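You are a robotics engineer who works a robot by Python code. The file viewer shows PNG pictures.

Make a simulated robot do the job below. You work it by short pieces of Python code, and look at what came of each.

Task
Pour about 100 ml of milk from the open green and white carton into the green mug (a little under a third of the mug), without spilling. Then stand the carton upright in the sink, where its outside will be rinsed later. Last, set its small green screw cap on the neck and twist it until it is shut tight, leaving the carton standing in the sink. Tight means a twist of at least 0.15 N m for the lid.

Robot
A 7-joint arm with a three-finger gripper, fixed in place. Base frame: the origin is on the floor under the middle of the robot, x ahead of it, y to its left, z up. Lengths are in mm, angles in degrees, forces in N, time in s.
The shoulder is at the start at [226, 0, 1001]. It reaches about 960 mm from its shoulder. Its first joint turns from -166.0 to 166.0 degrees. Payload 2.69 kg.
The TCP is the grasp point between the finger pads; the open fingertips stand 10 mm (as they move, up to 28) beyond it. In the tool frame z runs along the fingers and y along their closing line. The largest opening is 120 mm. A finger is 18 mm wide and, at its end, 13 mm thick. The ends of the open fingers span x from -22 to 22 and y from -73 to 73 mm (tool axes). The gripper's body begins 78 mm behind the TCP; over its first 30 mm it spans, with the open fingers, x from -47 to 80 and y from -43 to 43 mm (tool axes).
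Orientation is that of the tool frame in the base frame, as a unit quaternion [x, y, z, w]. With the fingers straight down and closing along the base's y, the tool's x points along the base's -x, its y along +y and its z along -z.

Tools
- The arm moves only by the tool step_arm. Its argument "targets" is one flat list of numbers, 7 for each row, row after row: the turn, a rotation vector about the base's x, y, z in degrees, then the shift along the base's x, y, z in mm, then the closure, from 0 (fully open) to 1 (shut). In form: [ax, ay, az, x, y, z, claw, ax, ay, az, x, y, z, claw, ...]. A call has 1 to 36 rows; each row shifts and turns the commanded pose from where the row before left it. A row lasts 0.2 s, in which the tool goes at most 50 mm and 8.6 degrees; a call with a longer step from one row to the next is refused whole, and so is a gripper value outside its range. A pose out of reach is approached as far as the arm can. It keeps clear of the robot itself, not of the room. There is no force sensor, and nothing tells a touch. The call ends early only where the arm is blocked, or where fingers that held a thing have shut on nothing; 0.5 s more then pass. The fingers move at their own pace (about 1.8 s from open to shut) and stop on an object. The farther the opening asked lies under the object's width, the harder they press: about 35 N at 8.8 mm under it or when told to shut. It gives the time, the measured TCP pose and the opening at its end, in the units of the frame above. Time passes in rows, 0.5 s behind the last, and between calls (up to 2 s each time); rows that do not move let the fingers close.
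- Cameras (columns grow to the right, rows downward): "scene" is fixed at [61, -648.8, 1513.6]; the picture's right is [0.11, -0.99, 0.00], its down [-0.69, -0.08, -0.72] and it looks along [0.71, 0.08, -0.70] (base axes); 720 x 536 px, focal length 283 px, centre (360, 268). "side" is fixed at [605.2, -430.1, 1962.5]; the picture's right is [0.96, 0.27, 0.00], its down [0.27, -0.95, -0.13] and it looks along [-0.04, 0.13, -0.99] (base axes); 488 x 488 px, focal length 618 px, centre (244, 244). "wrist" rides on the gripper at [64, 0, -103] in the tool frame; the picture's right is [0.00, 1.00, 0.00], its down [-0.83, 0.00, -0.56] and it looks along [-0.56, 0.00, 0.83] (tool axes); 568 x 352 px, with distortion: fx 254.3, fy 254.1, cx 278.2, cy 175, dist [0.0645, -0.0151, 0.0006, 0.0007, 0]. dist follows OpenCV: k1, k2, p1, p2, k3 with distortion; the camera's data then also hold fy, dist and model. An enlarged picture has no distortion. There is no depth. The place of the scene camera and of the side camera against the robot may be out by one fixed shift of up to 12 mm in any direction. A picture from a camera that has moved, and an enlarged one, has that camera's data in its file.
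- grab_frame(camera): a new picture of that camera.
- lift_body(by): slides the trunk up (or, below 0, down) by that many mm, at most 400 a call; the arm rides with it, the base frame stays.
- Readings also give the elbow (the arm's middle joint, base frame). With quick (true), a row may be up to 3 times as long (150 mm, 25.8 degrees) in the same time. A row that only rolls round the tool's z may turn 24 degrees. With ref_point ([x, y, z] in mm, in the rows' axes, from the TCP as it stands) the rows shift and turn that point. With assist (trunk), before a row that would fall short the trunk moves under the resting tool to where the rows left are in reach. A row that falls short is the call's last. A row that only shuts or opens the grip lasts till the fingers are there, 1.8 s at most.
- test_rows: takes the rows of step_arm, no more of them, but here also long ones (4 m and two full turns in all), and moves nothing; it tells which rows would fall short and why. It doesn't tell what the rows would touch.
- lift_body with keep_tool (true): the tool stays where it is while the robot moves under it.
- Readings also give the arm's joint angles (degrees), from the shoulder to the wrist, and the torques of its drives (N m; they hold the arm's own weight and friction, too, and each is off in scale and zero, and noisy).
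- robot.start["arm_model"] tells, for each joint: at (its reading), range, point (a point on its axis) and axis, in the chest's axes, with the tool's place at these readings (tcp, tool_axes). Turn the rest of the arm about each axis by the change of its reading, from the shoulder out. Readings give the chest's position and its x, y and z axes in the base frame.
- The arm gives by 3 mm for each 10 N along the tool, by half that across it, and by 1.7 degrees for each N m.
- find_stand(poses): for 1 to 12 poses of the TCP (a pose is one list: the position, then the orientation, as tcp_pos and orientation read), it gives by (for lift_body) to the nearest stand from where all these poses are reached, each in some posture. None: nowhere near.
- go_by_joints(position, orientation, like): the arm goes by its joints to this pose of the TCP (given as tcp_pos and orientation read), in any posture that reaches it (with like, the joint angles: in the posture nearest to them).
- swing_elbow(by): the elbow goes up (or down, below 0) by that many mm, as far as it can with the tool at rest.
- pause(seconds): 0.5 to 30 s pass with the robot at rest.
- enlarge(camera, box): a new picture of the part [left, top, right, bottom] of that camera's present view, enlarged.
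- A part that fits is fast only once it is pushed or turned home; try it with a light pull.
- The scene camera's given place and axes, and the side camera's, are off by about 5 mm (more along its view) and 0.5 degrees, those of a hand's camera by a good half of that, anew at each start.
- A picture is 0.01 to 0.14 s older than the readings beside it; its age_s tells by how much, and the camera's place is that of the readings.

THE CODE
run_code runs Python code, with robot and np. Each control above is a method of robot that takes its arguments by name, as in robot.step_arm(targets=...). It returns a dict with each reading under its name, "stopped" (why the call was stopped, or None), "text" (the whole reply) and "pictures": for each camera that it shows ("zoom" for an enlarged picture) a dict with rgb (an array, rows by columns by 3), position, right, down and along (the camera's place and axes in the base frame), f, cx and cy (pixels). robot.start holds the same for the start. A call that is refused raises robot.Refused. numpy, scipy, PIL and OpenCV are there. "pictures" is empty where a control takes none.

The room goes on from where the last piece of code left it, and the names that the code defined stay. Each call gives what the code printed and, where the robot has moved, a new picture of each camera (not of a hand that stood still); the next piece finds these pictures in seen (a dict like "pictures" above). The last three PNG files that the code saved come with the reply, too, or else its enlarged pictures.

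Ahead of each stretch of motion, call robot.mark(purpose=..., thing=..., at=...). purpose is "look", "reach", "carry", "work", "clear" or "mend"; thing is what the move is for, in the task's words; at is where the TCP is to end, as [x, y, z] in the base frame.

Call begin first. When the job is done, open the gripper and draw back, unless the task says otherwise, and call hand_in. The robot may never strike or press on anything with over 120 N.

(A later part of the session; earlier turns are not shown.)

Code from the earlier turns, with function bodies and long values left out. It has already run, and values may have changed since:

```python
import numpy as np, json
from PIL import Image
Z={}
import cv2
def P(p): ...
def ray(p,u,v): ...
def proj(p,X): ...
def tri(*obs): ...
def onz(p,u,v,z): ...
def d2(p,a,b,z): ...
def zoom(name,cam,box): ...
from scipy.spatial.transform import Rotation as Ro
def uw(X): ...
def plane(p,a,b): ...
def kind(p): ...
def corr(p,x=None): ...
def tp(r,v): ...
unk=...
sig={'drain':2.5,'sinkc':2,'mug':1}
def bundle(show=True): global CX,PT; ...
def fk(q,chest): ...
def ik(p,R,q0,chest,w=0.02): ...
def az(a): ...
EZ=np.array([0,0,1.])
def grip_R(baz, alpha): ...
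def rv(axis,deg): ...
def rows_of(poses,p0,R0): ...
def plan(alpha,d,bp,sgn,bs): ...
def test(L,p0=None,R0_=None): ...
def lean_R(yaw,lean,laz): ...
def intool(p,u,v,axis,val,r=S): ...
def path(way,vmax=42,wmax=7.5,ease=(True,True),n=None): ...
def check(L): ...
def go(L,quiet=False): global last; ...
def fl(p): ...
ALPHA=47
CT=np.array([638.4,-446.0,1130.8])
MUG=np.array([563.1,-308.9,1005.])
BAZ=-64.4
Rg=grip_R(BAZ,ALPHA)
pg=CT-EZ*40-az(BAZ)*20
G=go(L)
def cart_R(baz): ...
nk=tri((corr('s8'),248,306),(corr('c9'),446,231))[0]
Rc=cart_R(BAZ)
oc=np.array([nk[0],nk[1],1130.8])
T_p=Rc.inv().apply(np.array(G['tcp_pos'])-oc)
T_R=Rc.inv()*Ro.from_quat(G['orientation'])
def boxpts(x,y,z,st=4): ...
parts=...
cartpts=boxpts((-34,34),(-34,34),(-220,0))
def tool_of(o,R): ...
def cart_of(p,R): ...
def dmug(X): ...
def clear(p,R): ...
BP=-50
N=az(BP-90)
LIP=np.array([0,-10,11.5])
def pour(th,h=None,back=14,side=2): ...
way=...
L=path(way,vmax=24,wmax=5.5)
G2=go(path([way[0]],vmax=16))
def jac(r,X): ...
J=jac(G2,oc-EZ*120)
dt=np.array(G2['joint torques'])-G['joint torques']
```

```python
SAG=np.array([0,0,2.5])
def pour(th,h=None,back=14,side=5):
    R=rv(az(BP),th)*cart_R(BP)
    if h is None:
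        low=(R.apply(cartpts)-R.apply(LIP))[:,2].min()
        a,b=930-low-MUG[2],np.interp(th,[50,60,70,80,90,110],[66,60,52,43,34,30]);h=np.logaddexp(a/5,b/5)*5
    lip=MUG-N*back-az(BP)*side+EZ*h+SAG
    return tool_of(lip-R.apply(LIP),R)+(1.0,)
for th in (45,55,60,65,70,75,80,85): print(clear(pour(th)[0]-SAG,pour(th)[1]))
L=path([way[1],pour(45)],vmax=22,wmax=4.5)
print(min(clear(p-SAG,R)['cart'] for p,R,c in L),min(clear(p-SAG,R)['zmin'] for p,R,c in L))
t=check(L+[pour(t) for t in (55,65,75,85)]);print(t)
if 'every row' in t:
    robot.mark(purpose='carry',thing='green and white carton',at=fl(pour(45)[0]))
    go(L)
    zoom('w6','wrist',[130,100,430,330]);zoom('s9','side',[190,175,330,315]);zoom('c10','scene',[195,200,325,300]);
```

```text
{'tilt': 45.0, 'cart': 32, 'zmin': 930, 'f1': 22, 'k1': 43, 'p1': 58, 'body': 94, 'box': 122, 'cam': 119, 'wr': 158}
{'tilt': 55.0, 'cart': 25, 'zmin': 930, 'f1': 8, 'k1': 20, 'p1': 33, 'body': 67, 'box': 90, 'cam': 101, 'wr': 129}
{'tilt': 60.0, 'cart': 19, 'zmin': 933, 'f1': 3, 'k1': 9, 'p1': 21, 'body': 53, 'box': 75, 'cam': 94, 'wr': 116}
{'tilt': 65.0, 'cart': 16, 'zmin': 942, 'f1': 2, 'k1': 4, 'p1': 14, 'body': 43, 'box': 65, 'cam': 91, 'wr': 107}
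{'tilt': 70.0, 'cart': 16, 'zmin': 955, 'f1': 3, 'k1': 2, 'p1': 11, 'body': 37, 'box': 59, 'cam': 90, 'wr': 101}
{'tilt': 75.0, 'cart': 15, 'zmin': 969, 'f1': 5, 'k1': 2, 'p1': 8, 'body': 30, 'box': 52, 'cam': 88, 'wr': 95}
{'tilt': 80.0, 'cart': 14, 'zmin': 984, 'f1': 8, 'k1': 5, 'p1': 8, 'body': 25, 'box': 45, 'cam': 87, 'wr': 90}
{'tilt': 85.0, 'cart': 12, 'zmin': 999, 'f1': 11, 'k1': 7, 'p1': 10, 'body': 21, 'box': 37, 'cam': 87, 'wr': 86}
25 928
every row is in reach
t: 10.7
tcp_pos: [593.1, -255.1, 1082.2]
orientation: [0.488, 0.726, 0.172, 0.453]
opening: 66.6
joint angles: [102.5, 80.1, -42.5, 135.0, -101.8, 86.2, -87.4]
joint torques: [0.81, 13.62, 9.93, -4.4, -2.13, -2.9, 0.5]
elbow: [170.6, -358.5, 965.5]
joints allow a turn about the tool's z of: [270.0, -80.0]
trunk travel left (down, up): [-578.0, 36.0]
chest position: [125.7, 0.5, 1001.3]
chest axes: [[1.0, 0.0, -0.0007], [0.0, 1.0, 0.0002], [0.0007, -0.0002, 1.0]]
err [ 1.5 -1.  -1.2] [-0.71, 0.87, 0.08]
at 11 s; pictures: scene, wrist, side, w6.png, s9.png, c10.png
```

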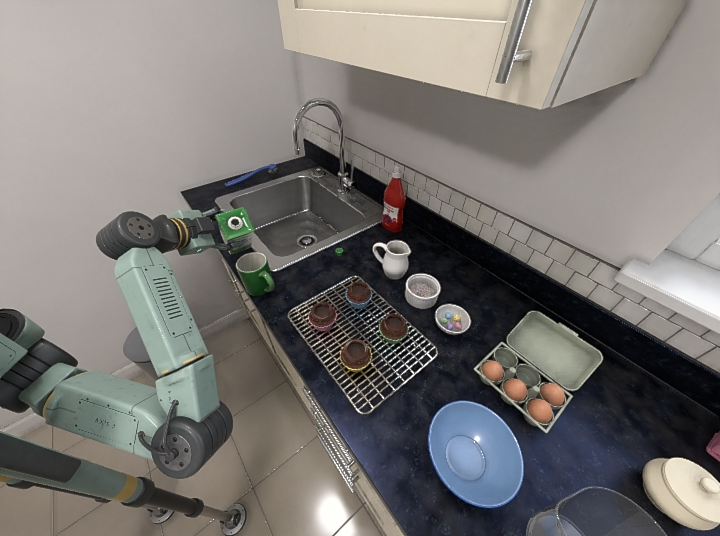

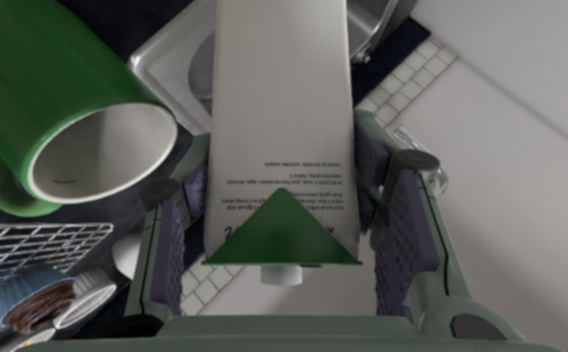

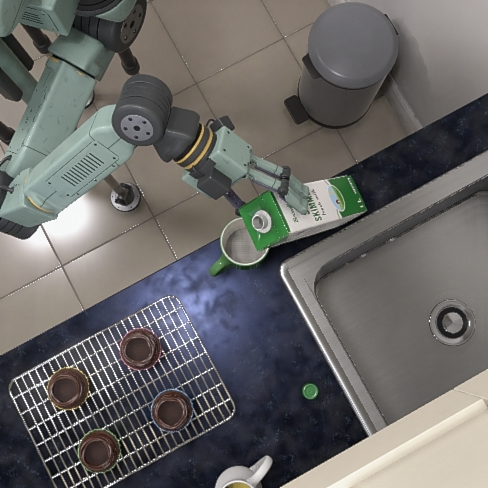

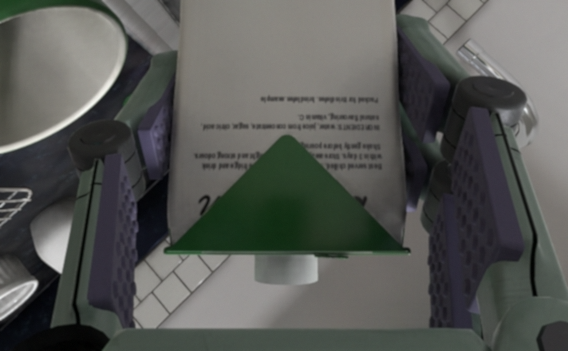

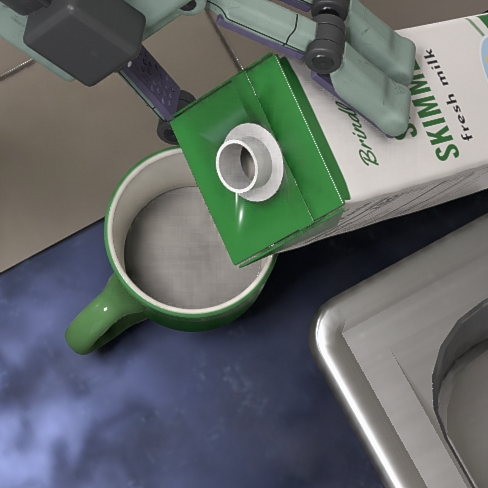

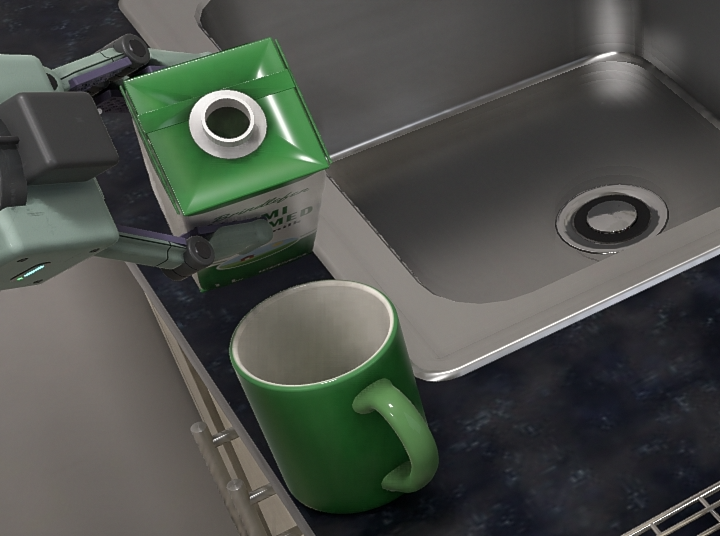

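```python
P45=last;Z['wP45']=seen['wrist']
unk['drain'].append(('c10',612,218));sig['drain']=1.2
unk['neck45']=[('s9',237,167),('c10',227,119),('w6',286,280)]
unk['kn45']=[('c10',199,252),('w6',100,134)];sig['kn45']=1
bundle()
o,Rc=cart_of(np.array(P45['tcp_pos']),Ro.from_quat(P45['orientation']));print('neck by grip',o+Rc.apply([0,0,11.5]))
print('knuckle tool',Ro.from_quat(P45['orientation']).inv().apply(PT['kn45']-P45['tcp_pos']))
def circ(c,r,n=90): a=np.linspace(0,2*np.pi,n);return np.array(c)+r*np.stack([np.cos(a),np.sin(a),0*a],1)
def overlay(name,curves,out=None,scale=2):
    im=cv2.resize(np.ascontiguousarray(P(name)['rgb']),None,fx=scale,fy=scale,interpolation=cv2.INTER_CUBIC)
    cols=[(255,0,0),(0,255,255),(255,255,0),(255,0,255),(0,0,255),(0,255,0)]
    for i,C in enumerate(curves):
        for q in proj(corr(name),C)*scale:
            if abs(q).max()<5000: cv2.circle(im,(int(round(q[0])),int(round(q[1]))),1,cols[i%6],-1)
    Image.fromarray(im).save((out or 'ov_'+name)+'.png')
M=PT['mug']
zoom('w7','wrist',[0,60,260,230])
cs=[circ(M,35.3),circ(M-EZ*2,39.8),circ(M-EZ*88,35)]
overlay('w7',cs);overlay('s1',cs);overlay('c4',cs+[circ(M-EZ*95,38)])
```

```text
cost 28.31932821100308 [-4.5, -2.32, 0.09, -0.92, 2.04, 1.68, 0.02, 0.1, -0.35, -0.42, 1.06, -5.73, -0.03, -0.21, -0.39, -1.49, -2.12, 0.68, 0.15, -0.1, 0.12]
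neck [ 638.6 -446.2 1141.8] [[0.1, 0.1], [-0.1, 0.3], [0.1, 0.2]]
t1 [ 595.3 -430.8 1130.3] [[-0.1, -0.2], [0.2, -0.3], [-0.0, -0.2]]
t2 [ 623.1 -489.9 1130.3] [[0.3, 0.0], [-0.0, -0.0], [-0.3, -0.0]]
t3 [ 653.8 -402.6 1130.7] [[-0.4, 0.3], [-0.2, 0.1], [0.5, 0.0]]
t4 [ 682.4 -461.7 1130.4] [[0.2, -0.1], [0.1, 0.1], [-0.1, 0.1]]
cap [ 734.7 -509.   919. ] [[0.0, 0.0], [-0.0, 0.0]]
mug [ 563.1 -308.9 1004.2] [[-0.0, -0.1], [0.1, -0.0]]
drain [ 991.9 -314.9  736.2] [[0.5, -0.5], [-0.4, -0.4], [0.2, -0.0]]
sinkc [ 628.5 -322.2  913.9] [[-3.3, 2.5], [2.1, -0.2], [-1.0, -2.8]]
neck45 [ 577.5 -294.1 1119.1] [[-0.2, -0.2], [0.2, -0.1], [0.1, -0.1]]
kn45 [ 551.5 -272.  1056.9] [[-0.3, 3.6], [3.2, 1.0]]
[('g1', [1.1, 0.0]), ('g1', [-0.1, 0.2]), ('g1', [0.0, -0.3]), ('g1', [-0.7, -0.5]), ('g2', [0.3, -0.7]), ('w2', [-0.6, -0.5]), ('w2', [-1.2, -0.0]), ('g3', [-0.2, -0.3]), ('g3', [-0.0, 0.1]), ('g3', [-0.2, -0.5]), ('g3', [0.0, 0.5]), ('c8', [-0.3, -1.1]), ('c8', [-0.6, -1.0]), ('s7', [0.3, 0.6]), ('s7', [0.7, 0.2])]
neck by grip [ 578.2 -292.1 1119.7]
knuckle tool [  2.5 -48.4 -17.6]
at 11 s; pictures: ov_w7.png, ov_s1.png, ov_c4.png
```

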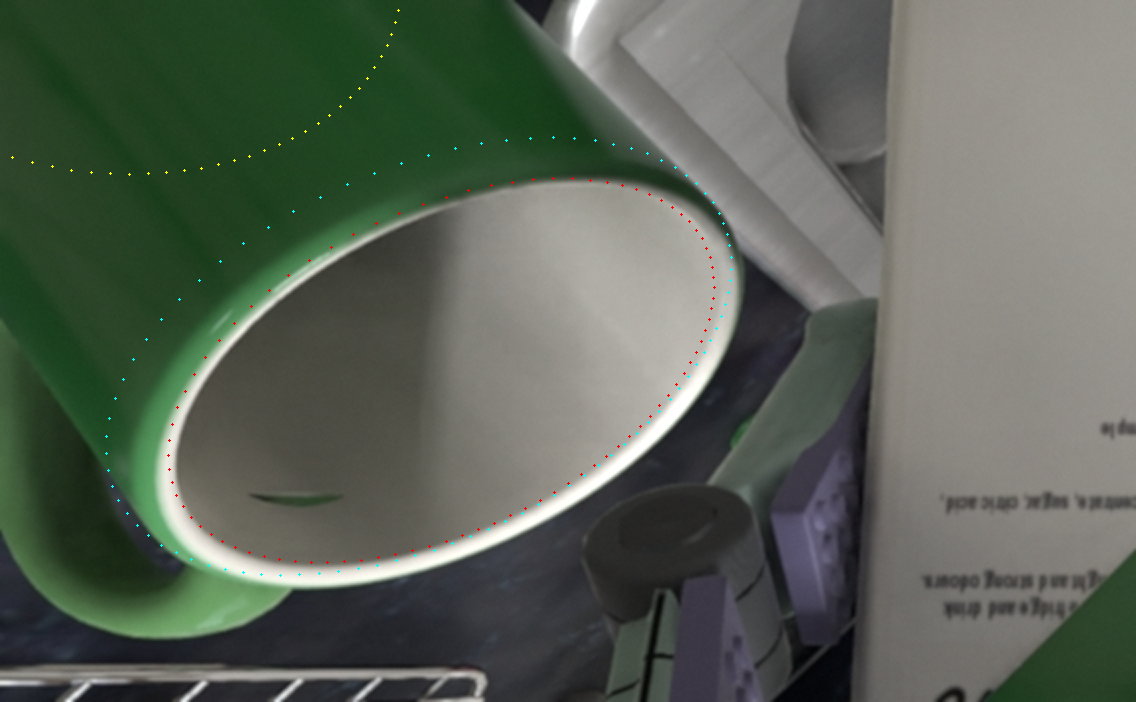

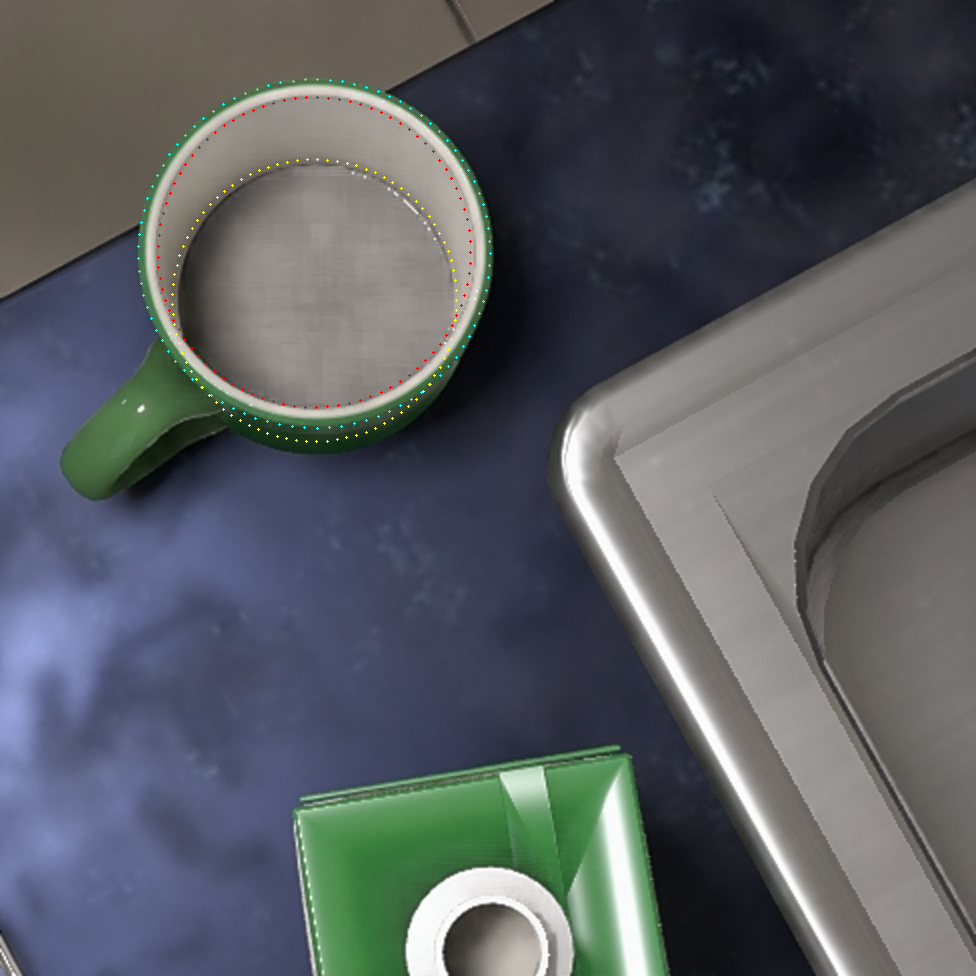

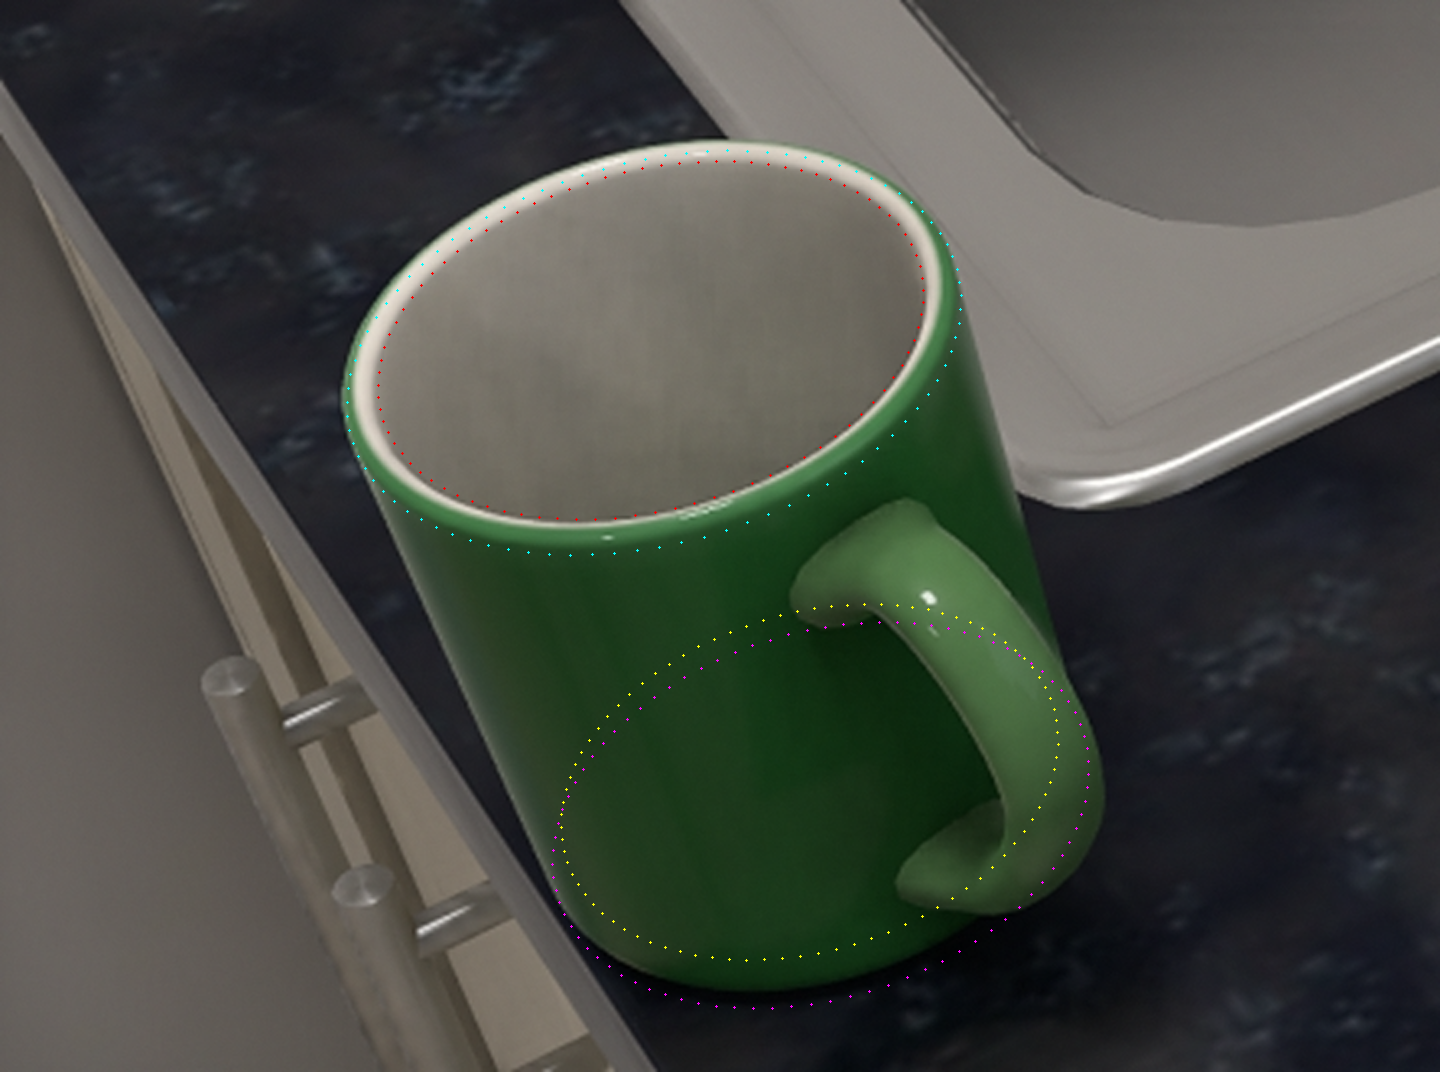

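```python
unk.pop('kn45');bundle(False);MUG=PT['mug'].copy();print(MUG,PT['drain'])
def pour(th,h=None,back=16,side=4):
    R=rv(az(BP),th)*cart_R(BP)
    if h is None:
        low=(R.apply(cartpts)-R.apply(LIP))[:,2].min()
        a,b=930-low-MUG[2],np.interp(th,[50,60,70,75,80,90,110],[76,68,56,51,45,36,32]);h=np.logaddexp(a/5,b/5)*5
    lip=MUG-N*back-az(BP)*side+EZ*h+SAG
    return tool_of(lip-R.apply(LIP),R)+(1.0,)
ERR=np.array([1.5,-1,-1.5]);ER=rv(az(BP),-1.2)
for th in (50,55,60,65,70,75,80,85): print(clear(pour(th)[0]+ERR,ER*pour(th)[1]))
gy,gz=np.meshgrid(np.linspace(-33,33,200),np.linspace(-219,-1,600))
def vret(th):
    t=np.radians(th);hh=lambda y,z:y*np.sin(t)+z*np.cos(t)
    return (hh(gy,gz)<hh(-9.3,11.5)).mean()*66*66*218/1000
print([(t,round(vret(t))) for t in range(56,88,2)])
robot.mark(purpose='work',thing='milk from the carton into the green mug',at=fl(pour(78)[0]))
go([pour(t) for t in (46.5,49,52,55,58,60.5,62)])
def look(k):
    zoom('wl%s'%k,'wrist',[0,120,340,340]);zoom('sl%s'%k,'side',[205,200,286,281]);zoom('cl%s'%k,'scene',[205,222,285,282])
look(0)
```

```text
[ 563.1 -309.  1004.9] [ 990.7 -314.2  738.2]
{'tilt': 48.8, 'cart': 32, 'zmin': 929, 'f1': 16, 'k1': 33, 'p1': 47, 'body': 82, 'box': 108, 'cam': 110, 'wr': 144}
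{'tilt': 53.8, 'cart': 28, 'zmin': 930, 'f1': 11, 'k1': 22, 'p1': 35, 'body': 68, 'box': 93, 'cam': 101, 'wr': 130}
{'tilt': 58.8, 'cart': 25, 'zmin': 936, 'f1': 9, 'k1': 15, 'p1': 27, 'body': 58, 'box': 81, 'cam': 96, 'wr': 119}
{'tilt': 63.8, 'cart': 23, 'zmin': 945, 'f1': 7, 'k1': 11, 'p1': 21, 'body': 49, 'box': 72, 'cam': 93, 'wr': 110}
{'tilt': 68.8, 'cart': 22, 'zmin': 957, 'f1': 7, 'k1': 7, 'p1': 16, 'body': 41, 'box': 64, 'cam': 90, 'wr': 101}
{'tilt': 73.8, 'cart': 21, 'zmin': 970, 'f1': 7, 'k1': 4, 'p1': 12, 'body': 33, 'box': 57, 'cam': 89, 'wr': 94}
{'tilt': 78.8, 'cart': 18, 'zmin': 984, 'f1': 8, 'k1': 4, 'p1': 9, 'body': 26, 'box': 48, 'cam': 87, 'wr': 88}
{'tilt': 83.8, 'cart': 16, 'zmin': 999, 'f1': 11, 'k1': 6, 'p1': 9, 'body': 20, 'box': 41, 'cam': 86, 'wr': 84}
[(56, 893), (58, 886), (60, 879), (62, 870), (64, 860), (66, 849), (68, 836), (70, 820), (72, 800), (74, 776), (76, 746), (78, 705), (80, 648), (82, 586), (84, 524), (86, 463)]
t: 13.2
tcp_pos: [599.4, -250.0, 1057.0]
orientation: [0.509, 0.646, 0.3, 0.483]
opening: 66.6
joint angles: [104.6, 64.6, -45.4, 141.2, -109.7, 77.0, -82.6]
joint torques: [1.59, 12.77, 8.72, -1.88, -1.83, -3.63, 0.47]
elbow: [162.2, -331.0, 869.6]
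joints allow a turn about the tool's z of: [270.0, -90.0]
trunk travel left (down, up): [-578.0, 36.0]
chest position: [125.7, 0.5, 1001.3]
chest axes: [[1.0, 0.0, -0.0007], [0.0, 1.0, 0.0002], [0.0007, -0.0002, 1.0]]
err [ 0.5 -0.8 -0.7] [0.05, 0.44, -0.03]
at 14 s; pictures: scene, wrist, side, wl0.png, sl0.png, cl0.png
```

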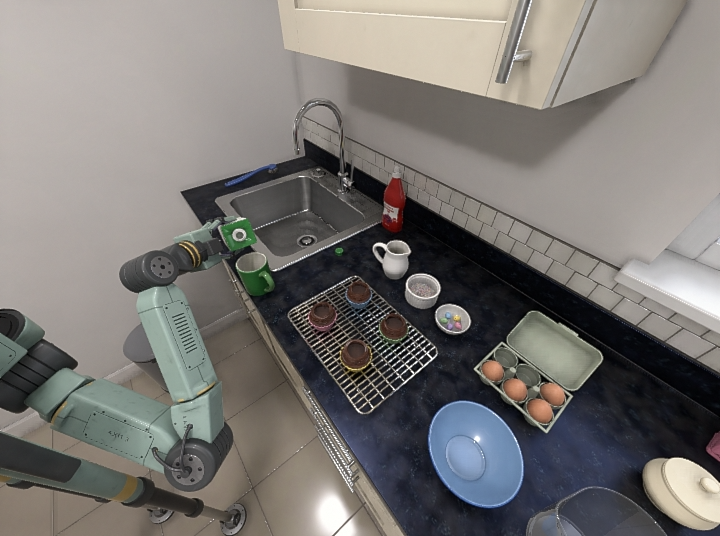

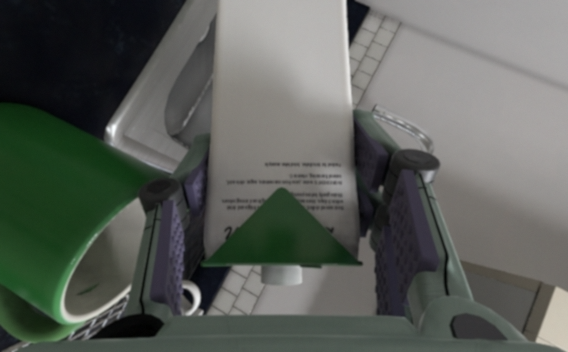

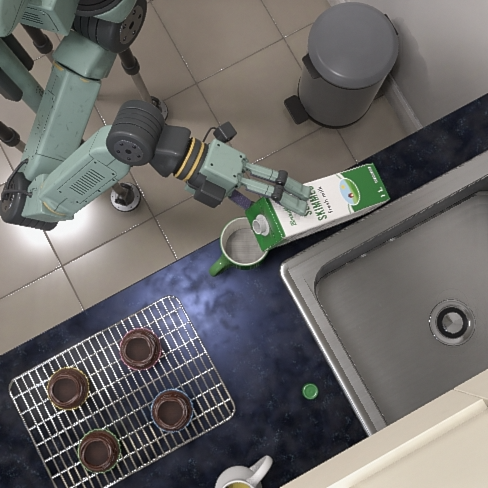

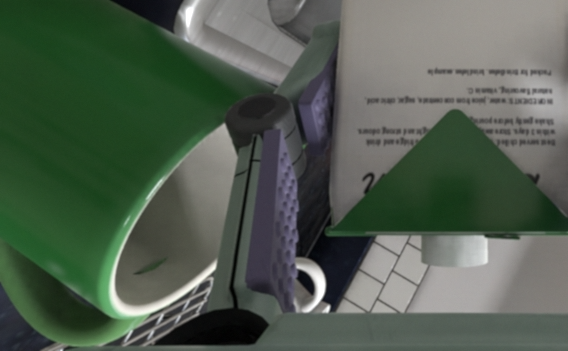

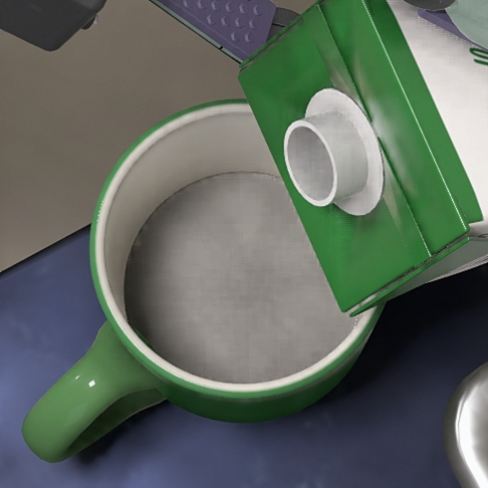

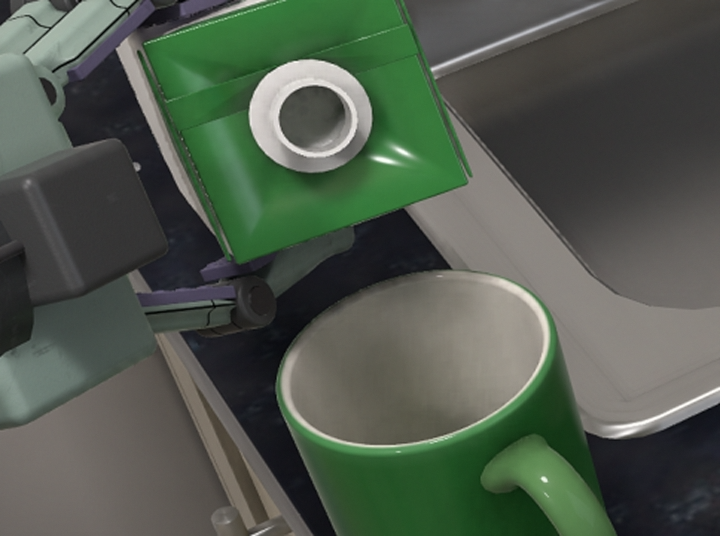

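```python
def pour(th,h=None,back=16,side=4):
    R=rv(az(BP),th)*cart_R(BP)
    if h is None:
        low=(R.apply(cartpts)-R.apply(LIP))[:,2].min()
        a,b=930-low-MUG[2],np.interp(th,[50,60,70,75,80,90,110],[76,68,57,52.5,46,36,32]);h=np.logaddexp(a/5,b/5)*5
    lip=MUG-N*back-az(BP)*side+EZ*h+SAG
    return tool_of(lip-R.apply(LIP),R)+(1.0,)
go([pour(t) for t in (63.2,65,67,68.8,70)])
look(1)
```

```text
t: 15.9
tcp_pos: [601.2, -246.8, 1054.7]
orientation: [0.513, 0.605, 0.355, 0.495]
opening: 66.6
joint angles: [105.2, 58.0, -46.2, 143.0, -112.5, 72.9, -81.3]
joint torques: [1.17, 13.36, 8.33, -0.94, -1.58, -3.86, 0.47]
elbow: [168.1, -316.6, 829.4]
joints allow a turn about the tool's z of: [280.0, -90.0]
trunk travel left (down, up): [-578.0, 36.0]
chest position: [125.7, 0.4, 1001.3]
chest axes: [[1.0, 0.0, -0.0006], [0.0, 1.0, 0.0002], [0.0006, -0.0002, 1.0]]
err [ 0.9  1.3 -1. ] [-0.08, 0.34, -0.06]
at 17 s; pictures: scene, wrist, side, wl1.png, sl1.png, cl1.png
```

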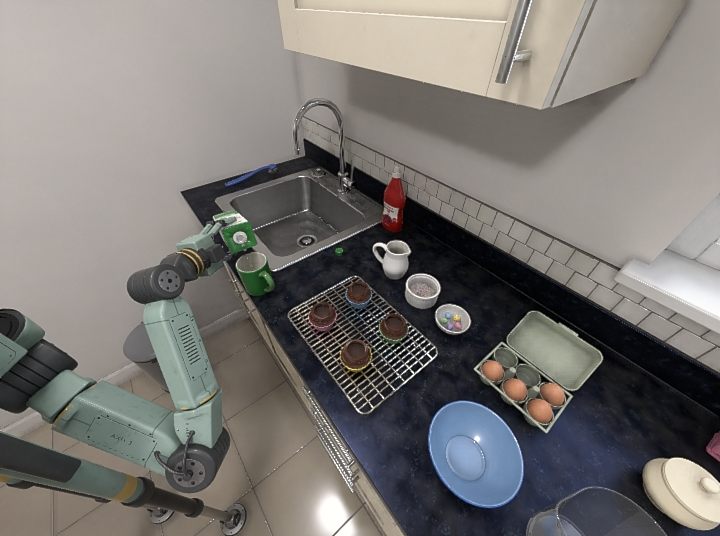

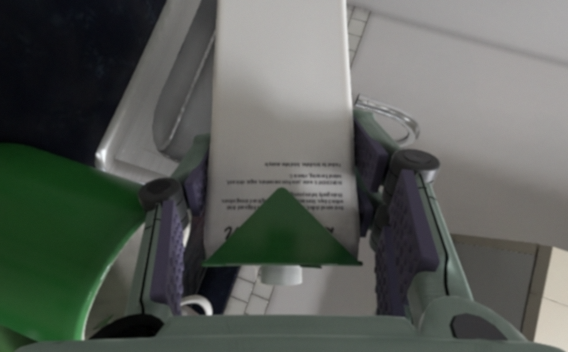

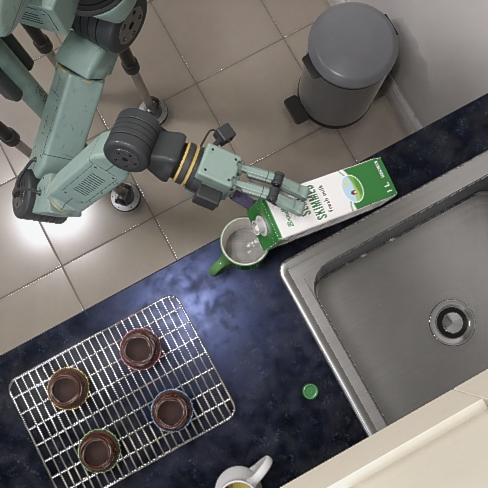

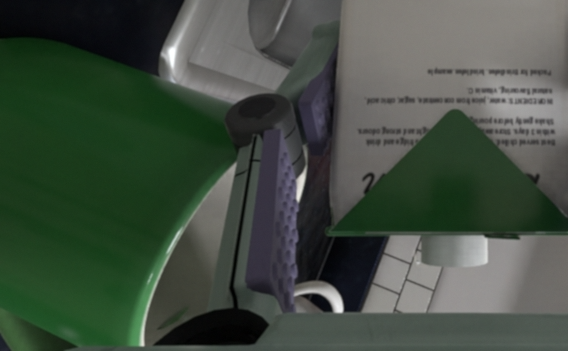

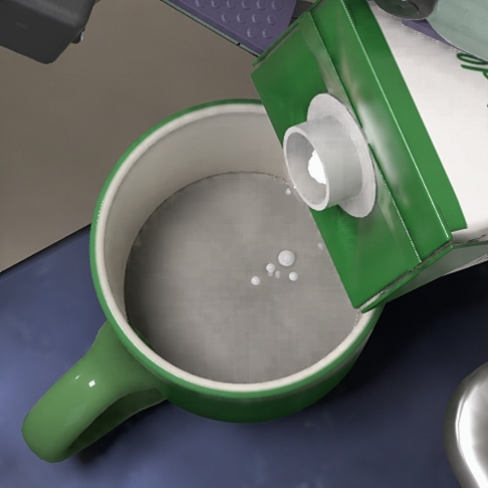

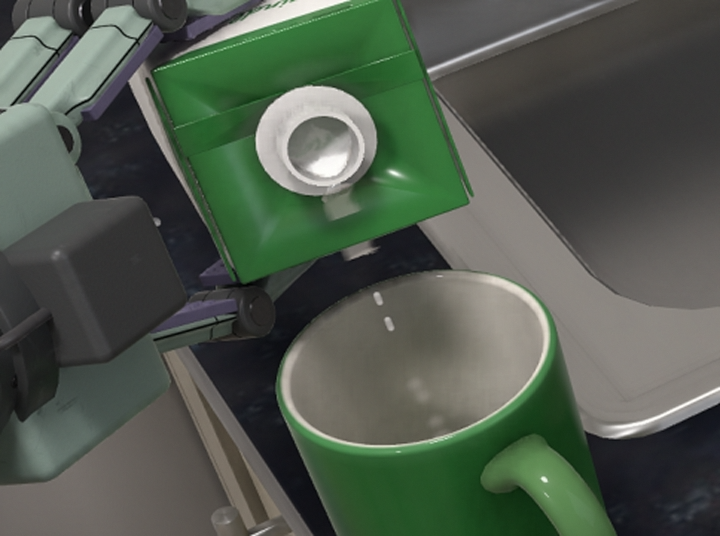

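```python
import time
def snap(k):
    for n,cam,box in (('sl','side',[205,200,286,281]),('cl','scene',[205,222,285,282])):
        Z[n+str(k)]=robot.enlarge(camera=cam,box=box)['pictures']['zoom']
def pp(t): 
    p,R,c=pour(t,back=14);return (p+EZ*1.5,R,c)
TL=[]
def tilt(ts):
    r=go([pp(t) for t in ts],quiet=True);o,Rc=cart_of(np.array(r['tcp_pos']),Ro.from_quat(r['orientation']))
    TL.append((r['t'],ts,round(float(np.degrees(np.arccos(Rc.apply(EZ)[2]))),2)));print(TL[-1],r['joint torques'])
snap(2)
tilt([72.5,74.5,75.5]);snap(3)
tilt([76.2]);snap(4)
tilt([76.9]);snap(5)
tilt([77.5]);snap(6)
tilt([74.5,71.5,70]);snap(7)
def sheet(names,out,cols=3,s=1.0):
    ims=[cv2.resize(Z[n]['rgb'],None,fx=s,fy=s,interpolation=cv2.INTER_AREA) for n in names]
    while len(ims)%cols: ims.append(ims[0]*0)
    Image.fromarray(np.vstack([np.hstack(ims[i:i+cols]) for i in range(0,len(ims),cols)])).save(out+'.png')
sheet(['sl%d'%i for i in range(2,8)],'sheet_s');sheet(['cl%d'%i for i in range(2,8)],'sheet_c',s=.75)
```

```text
(20.2, [72.5, 74.5, 75.5], 75.52) [1.15, 13.09, 8.0, -0.3, -1.13, -3.92, 0.46]
(21.1, [76.2], 76.02) [1.16, 12.45, 7.93, 0.01, -1.12, -4.06, 0.46]
(22.0, [76.9], 77.08) [1.3, 12.94, 7.48, 0.31, -1.23, -4.0, 0.54]
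(22.8, [77.5], 77.49) [0.81, 12.41, 7.4, 0.25, -1.12, -4.02, 0.47]
(24.2, [74.5, 71.5, 70], 70.27) [0.31, 12.54, 7.85, -1.49, -1.56, -3.85, 0.48]
at 24 s; pictures: scene, wrist, side, sheet_s.png, sheet_c.png
```

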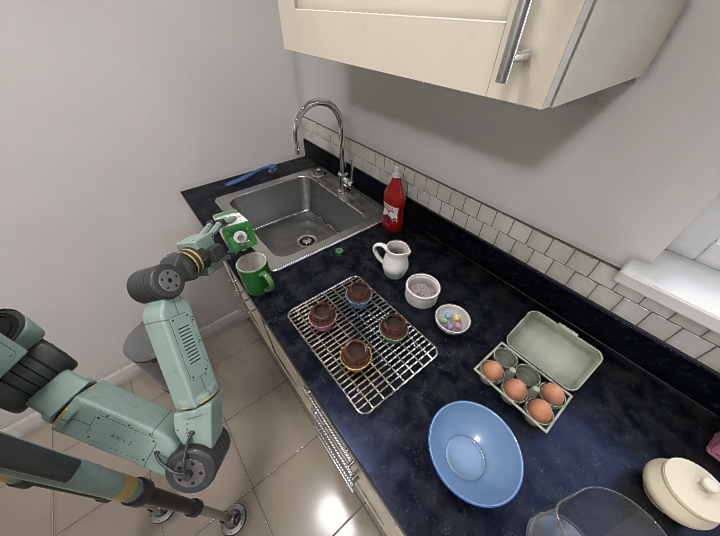

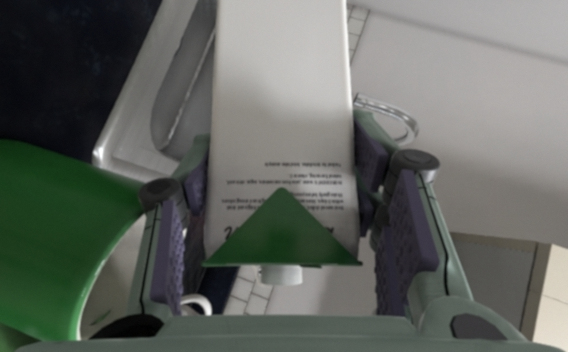

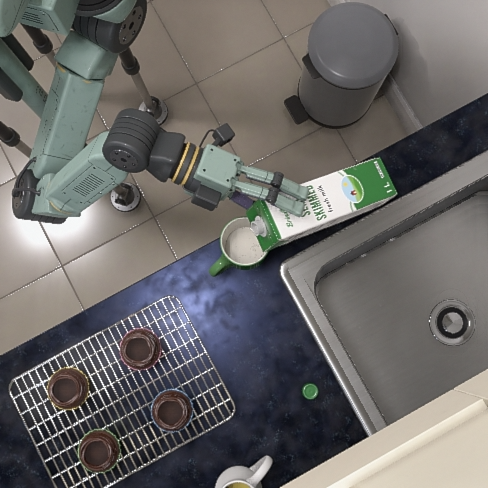

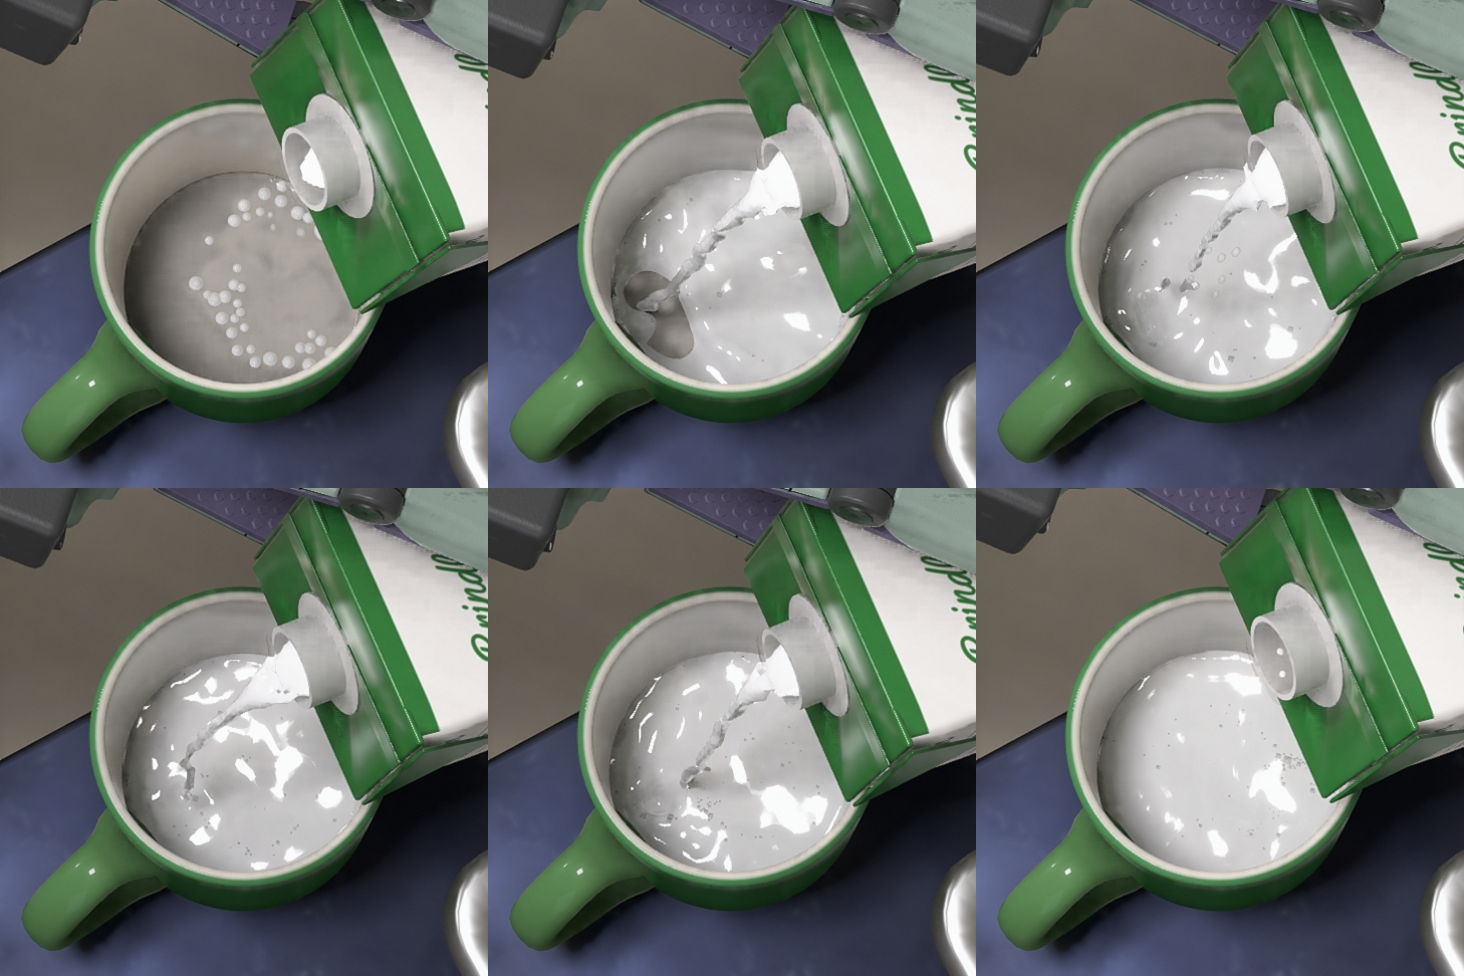

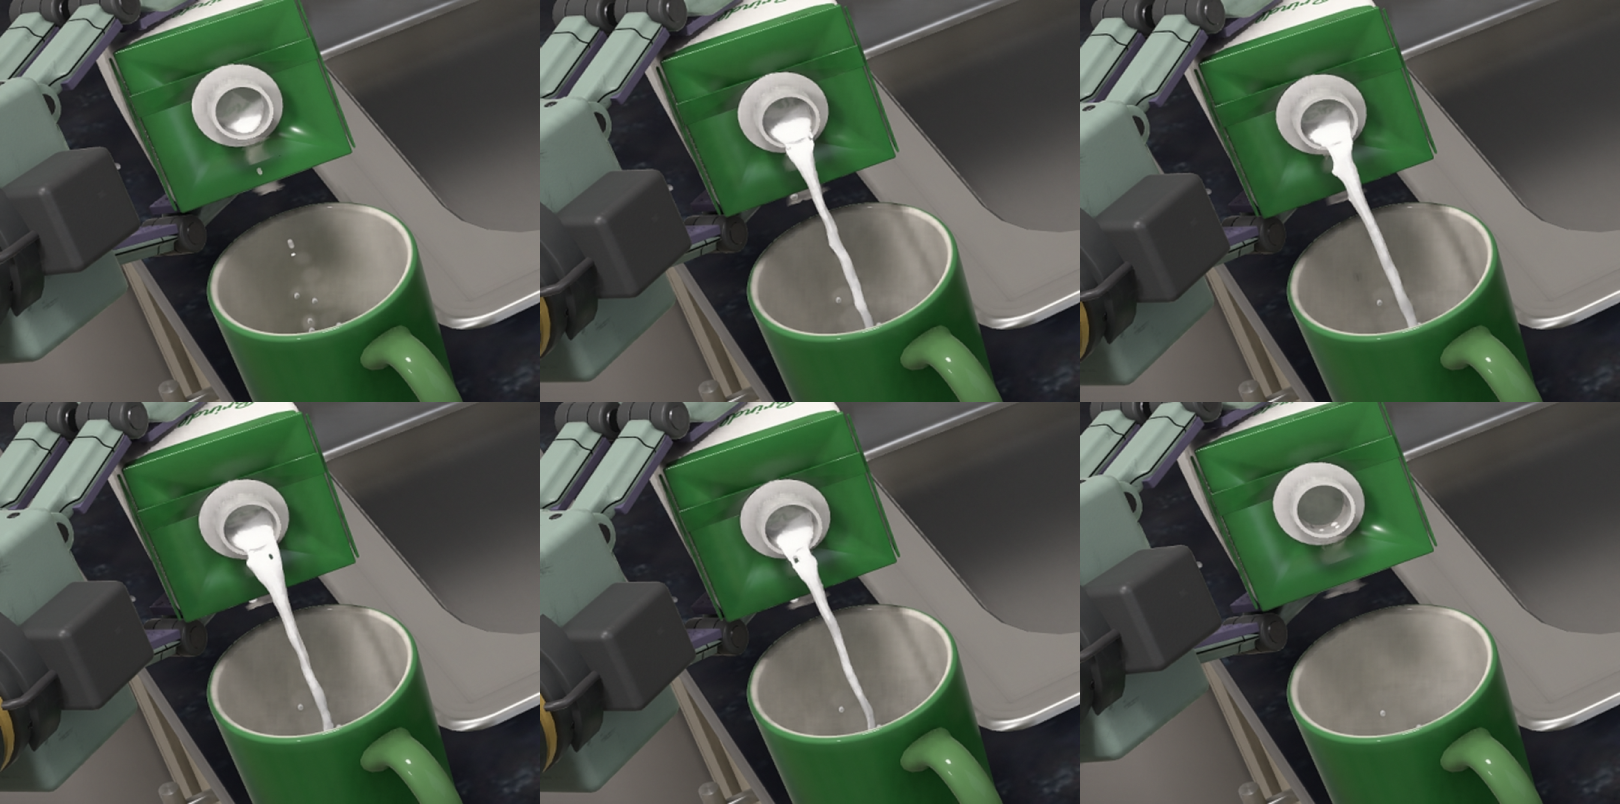

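```python
from scipy.ndimage import map_coordinates
snap(8)
ZS=np.arange(-110,8,.25);AZS=np.arange(70,200,.25)
def unwrap(n,r=35.0):
    A,Zz=np.meshgrid(np.radians(AZS),ZS[::-1]);X=MUG+np.stack([r*np.cos(A),r*np.sin(A),Zz],-1)
    q=proj(corr(n),X.reshape(-1,3))-.5
    return np.stack([map_coordinates(Z[n]['rgb'][...,k].astype(float),[q[:,1],q[:,0]],order=1).reshape(A.shape) for k in range(3)],-1)
def unsheet(names):
    ims=[]
    for n in names:
        im=np.clip((unwrap(n)[:,:360]-80)*1.7,0,255).astype(np.uint8).copy()
        for z in range(-110,1,10):
            y=int((ZS[-1]-z)*4);cv2.line(im,(0,y),(12,y),(255,0,0),1);cv2.line(im,(176,y),(184,y),(255,0,0),1);cv2.putText(im,str(z),(14,y+4),0,.4,(255,0,0),1)
        cv2.putText(im,n,(280,60),0,.6,(0,0,255),2);ims.append(im)
    while len(ims)%4: ims.append(ims[0]*0)
    Image.fromarray(np.vstack([np.hstack(ims[i:i+4]) for i in range(0,len(ims),4)])).save('unwrap.png')
unsheet(['sl0','sl3','sl4','sl5','sl6','sl7','sl8'])
overlay('sl8',[circ(MUG-EZ*60,35),circ(MUG-EZ*88,35)])
zoom('c11','scene',[170,170,310,310]);
```

```text
at 25 s; pictures: unwrap.png, ov_sl8.png, c11.png
```

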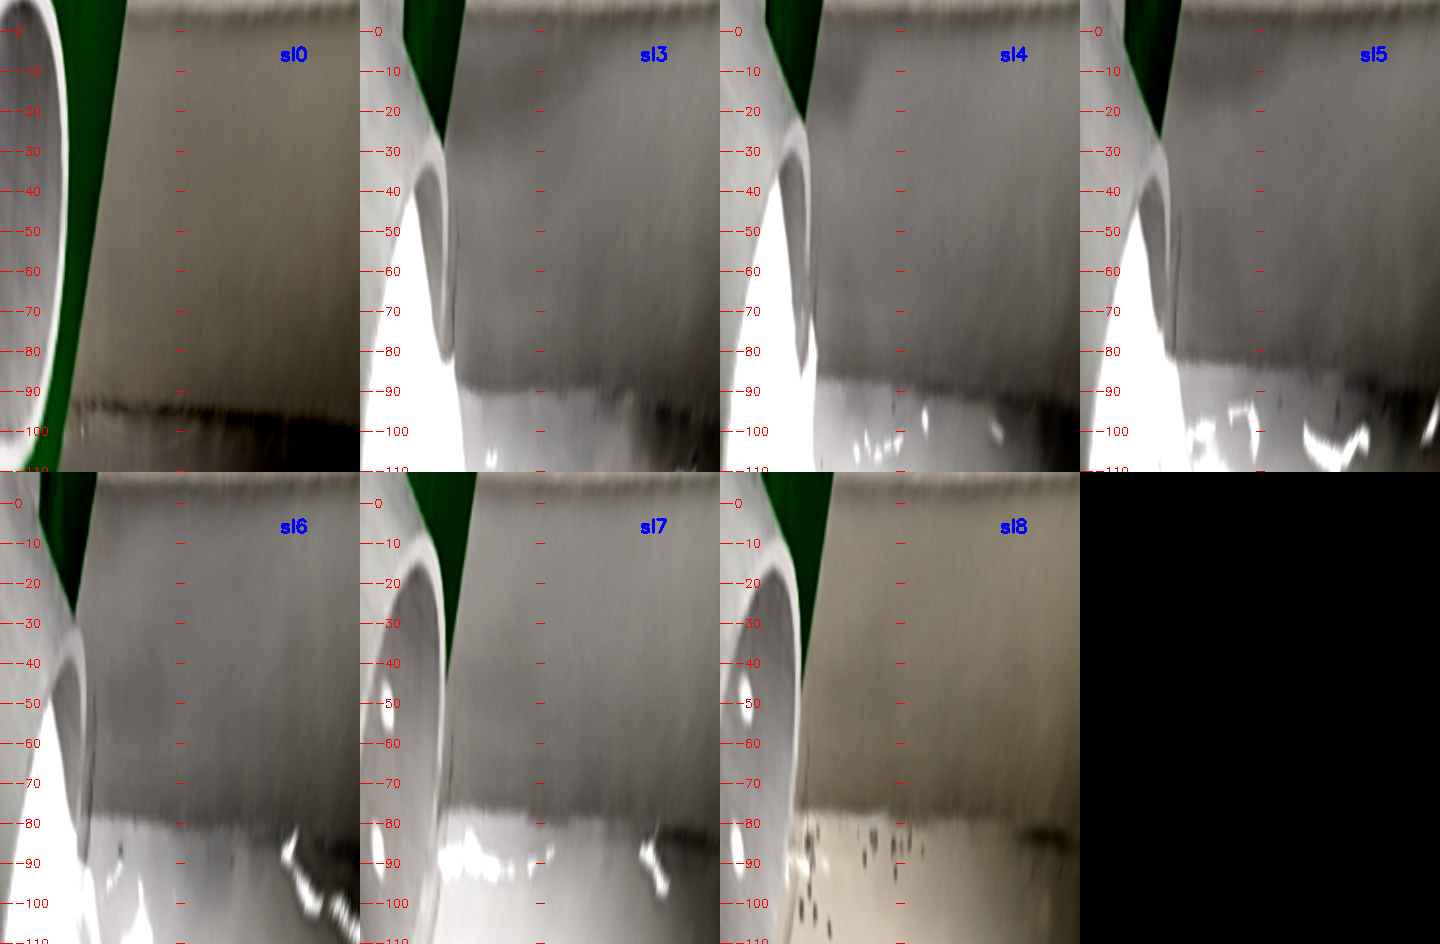

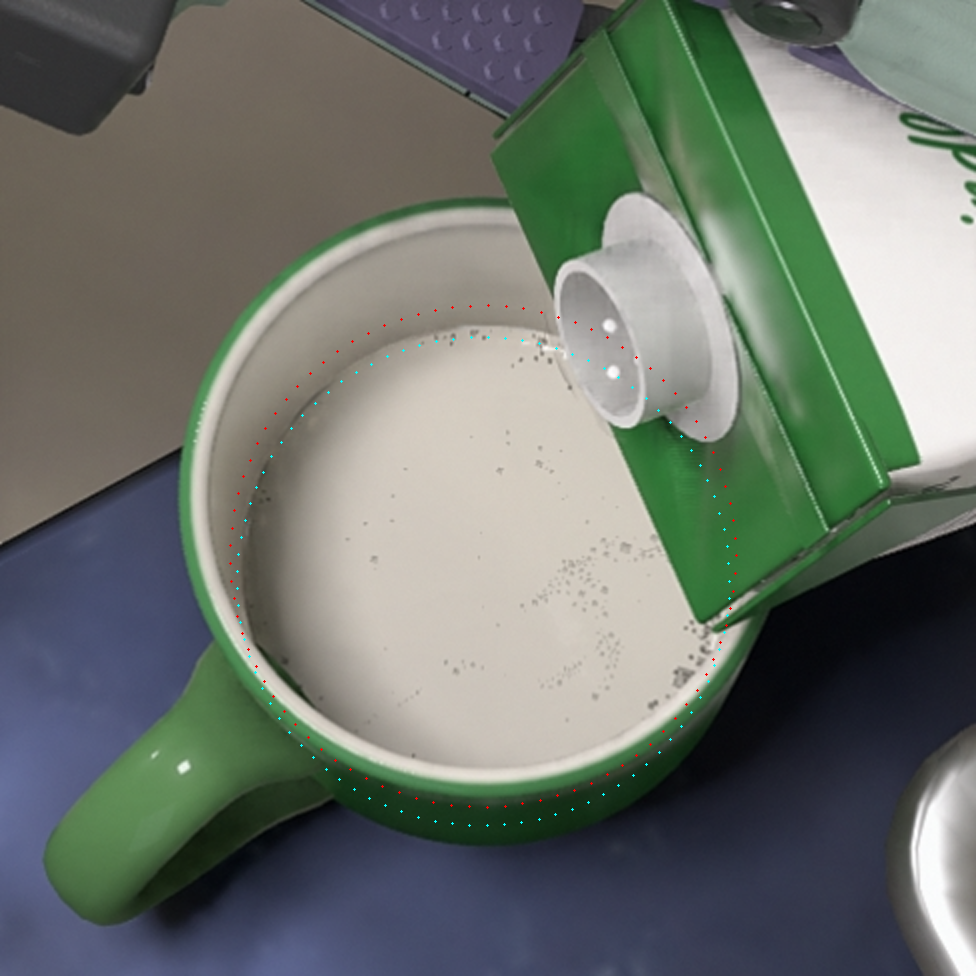

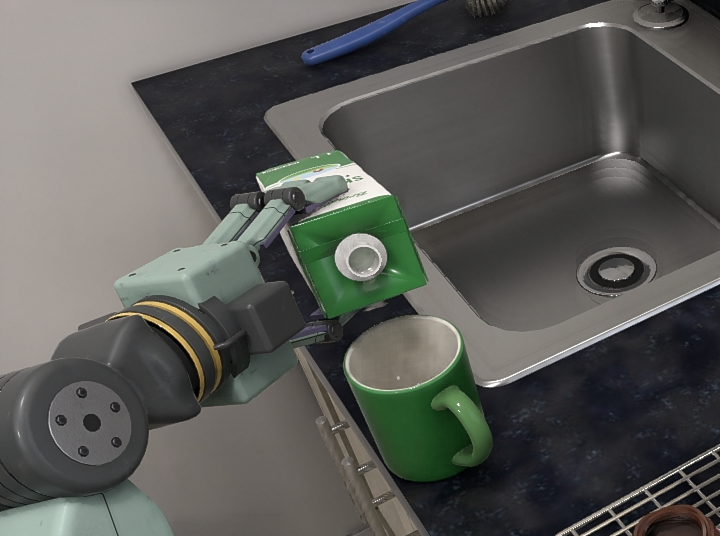

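```python
from scipy.ndimage import gaussian_filter
def polar(n,z,rs=np.arange(28,42,.05),azs=np.arange(-30,240,.25)):
    A,Rr=np.meshgrid(np.radians(azs),rs[::-1]);X=MUG+np.stack([Rr*np.cos(A),Rr*np.sin(A),0*A+z],-1)
    q=proj(corr(n),X.reshape(-1,3))-.5
    im=np.stack([map_coordinates(Z[n]['rgb'][...,k].astype(float),[q[:,1],q[:,0]],order=3).reshape(A.shape) for k in range(3)],-1)
    im=np.clip((im-50)*1.5,0,255).astype(np.uint8).copy()
    for r in range(29,42):
        y=int(round((rs[-1]-r)*20))
        for x in range(0,1080,120): cv2.line(im,(x,y),(x+6,y),(255,0,0),1)
        cv2.putText(im,str(r),(10,y+4),0,.4,(255,0,0),1)
    return im
Image.fromarray(np.vstack([polar('s1',-1.5),polar('s1',-87),polar('sl0',-87),polar('sl8',-72)])).save('polar.png')
```

```text
at 25 s; pictures: polar.png
```

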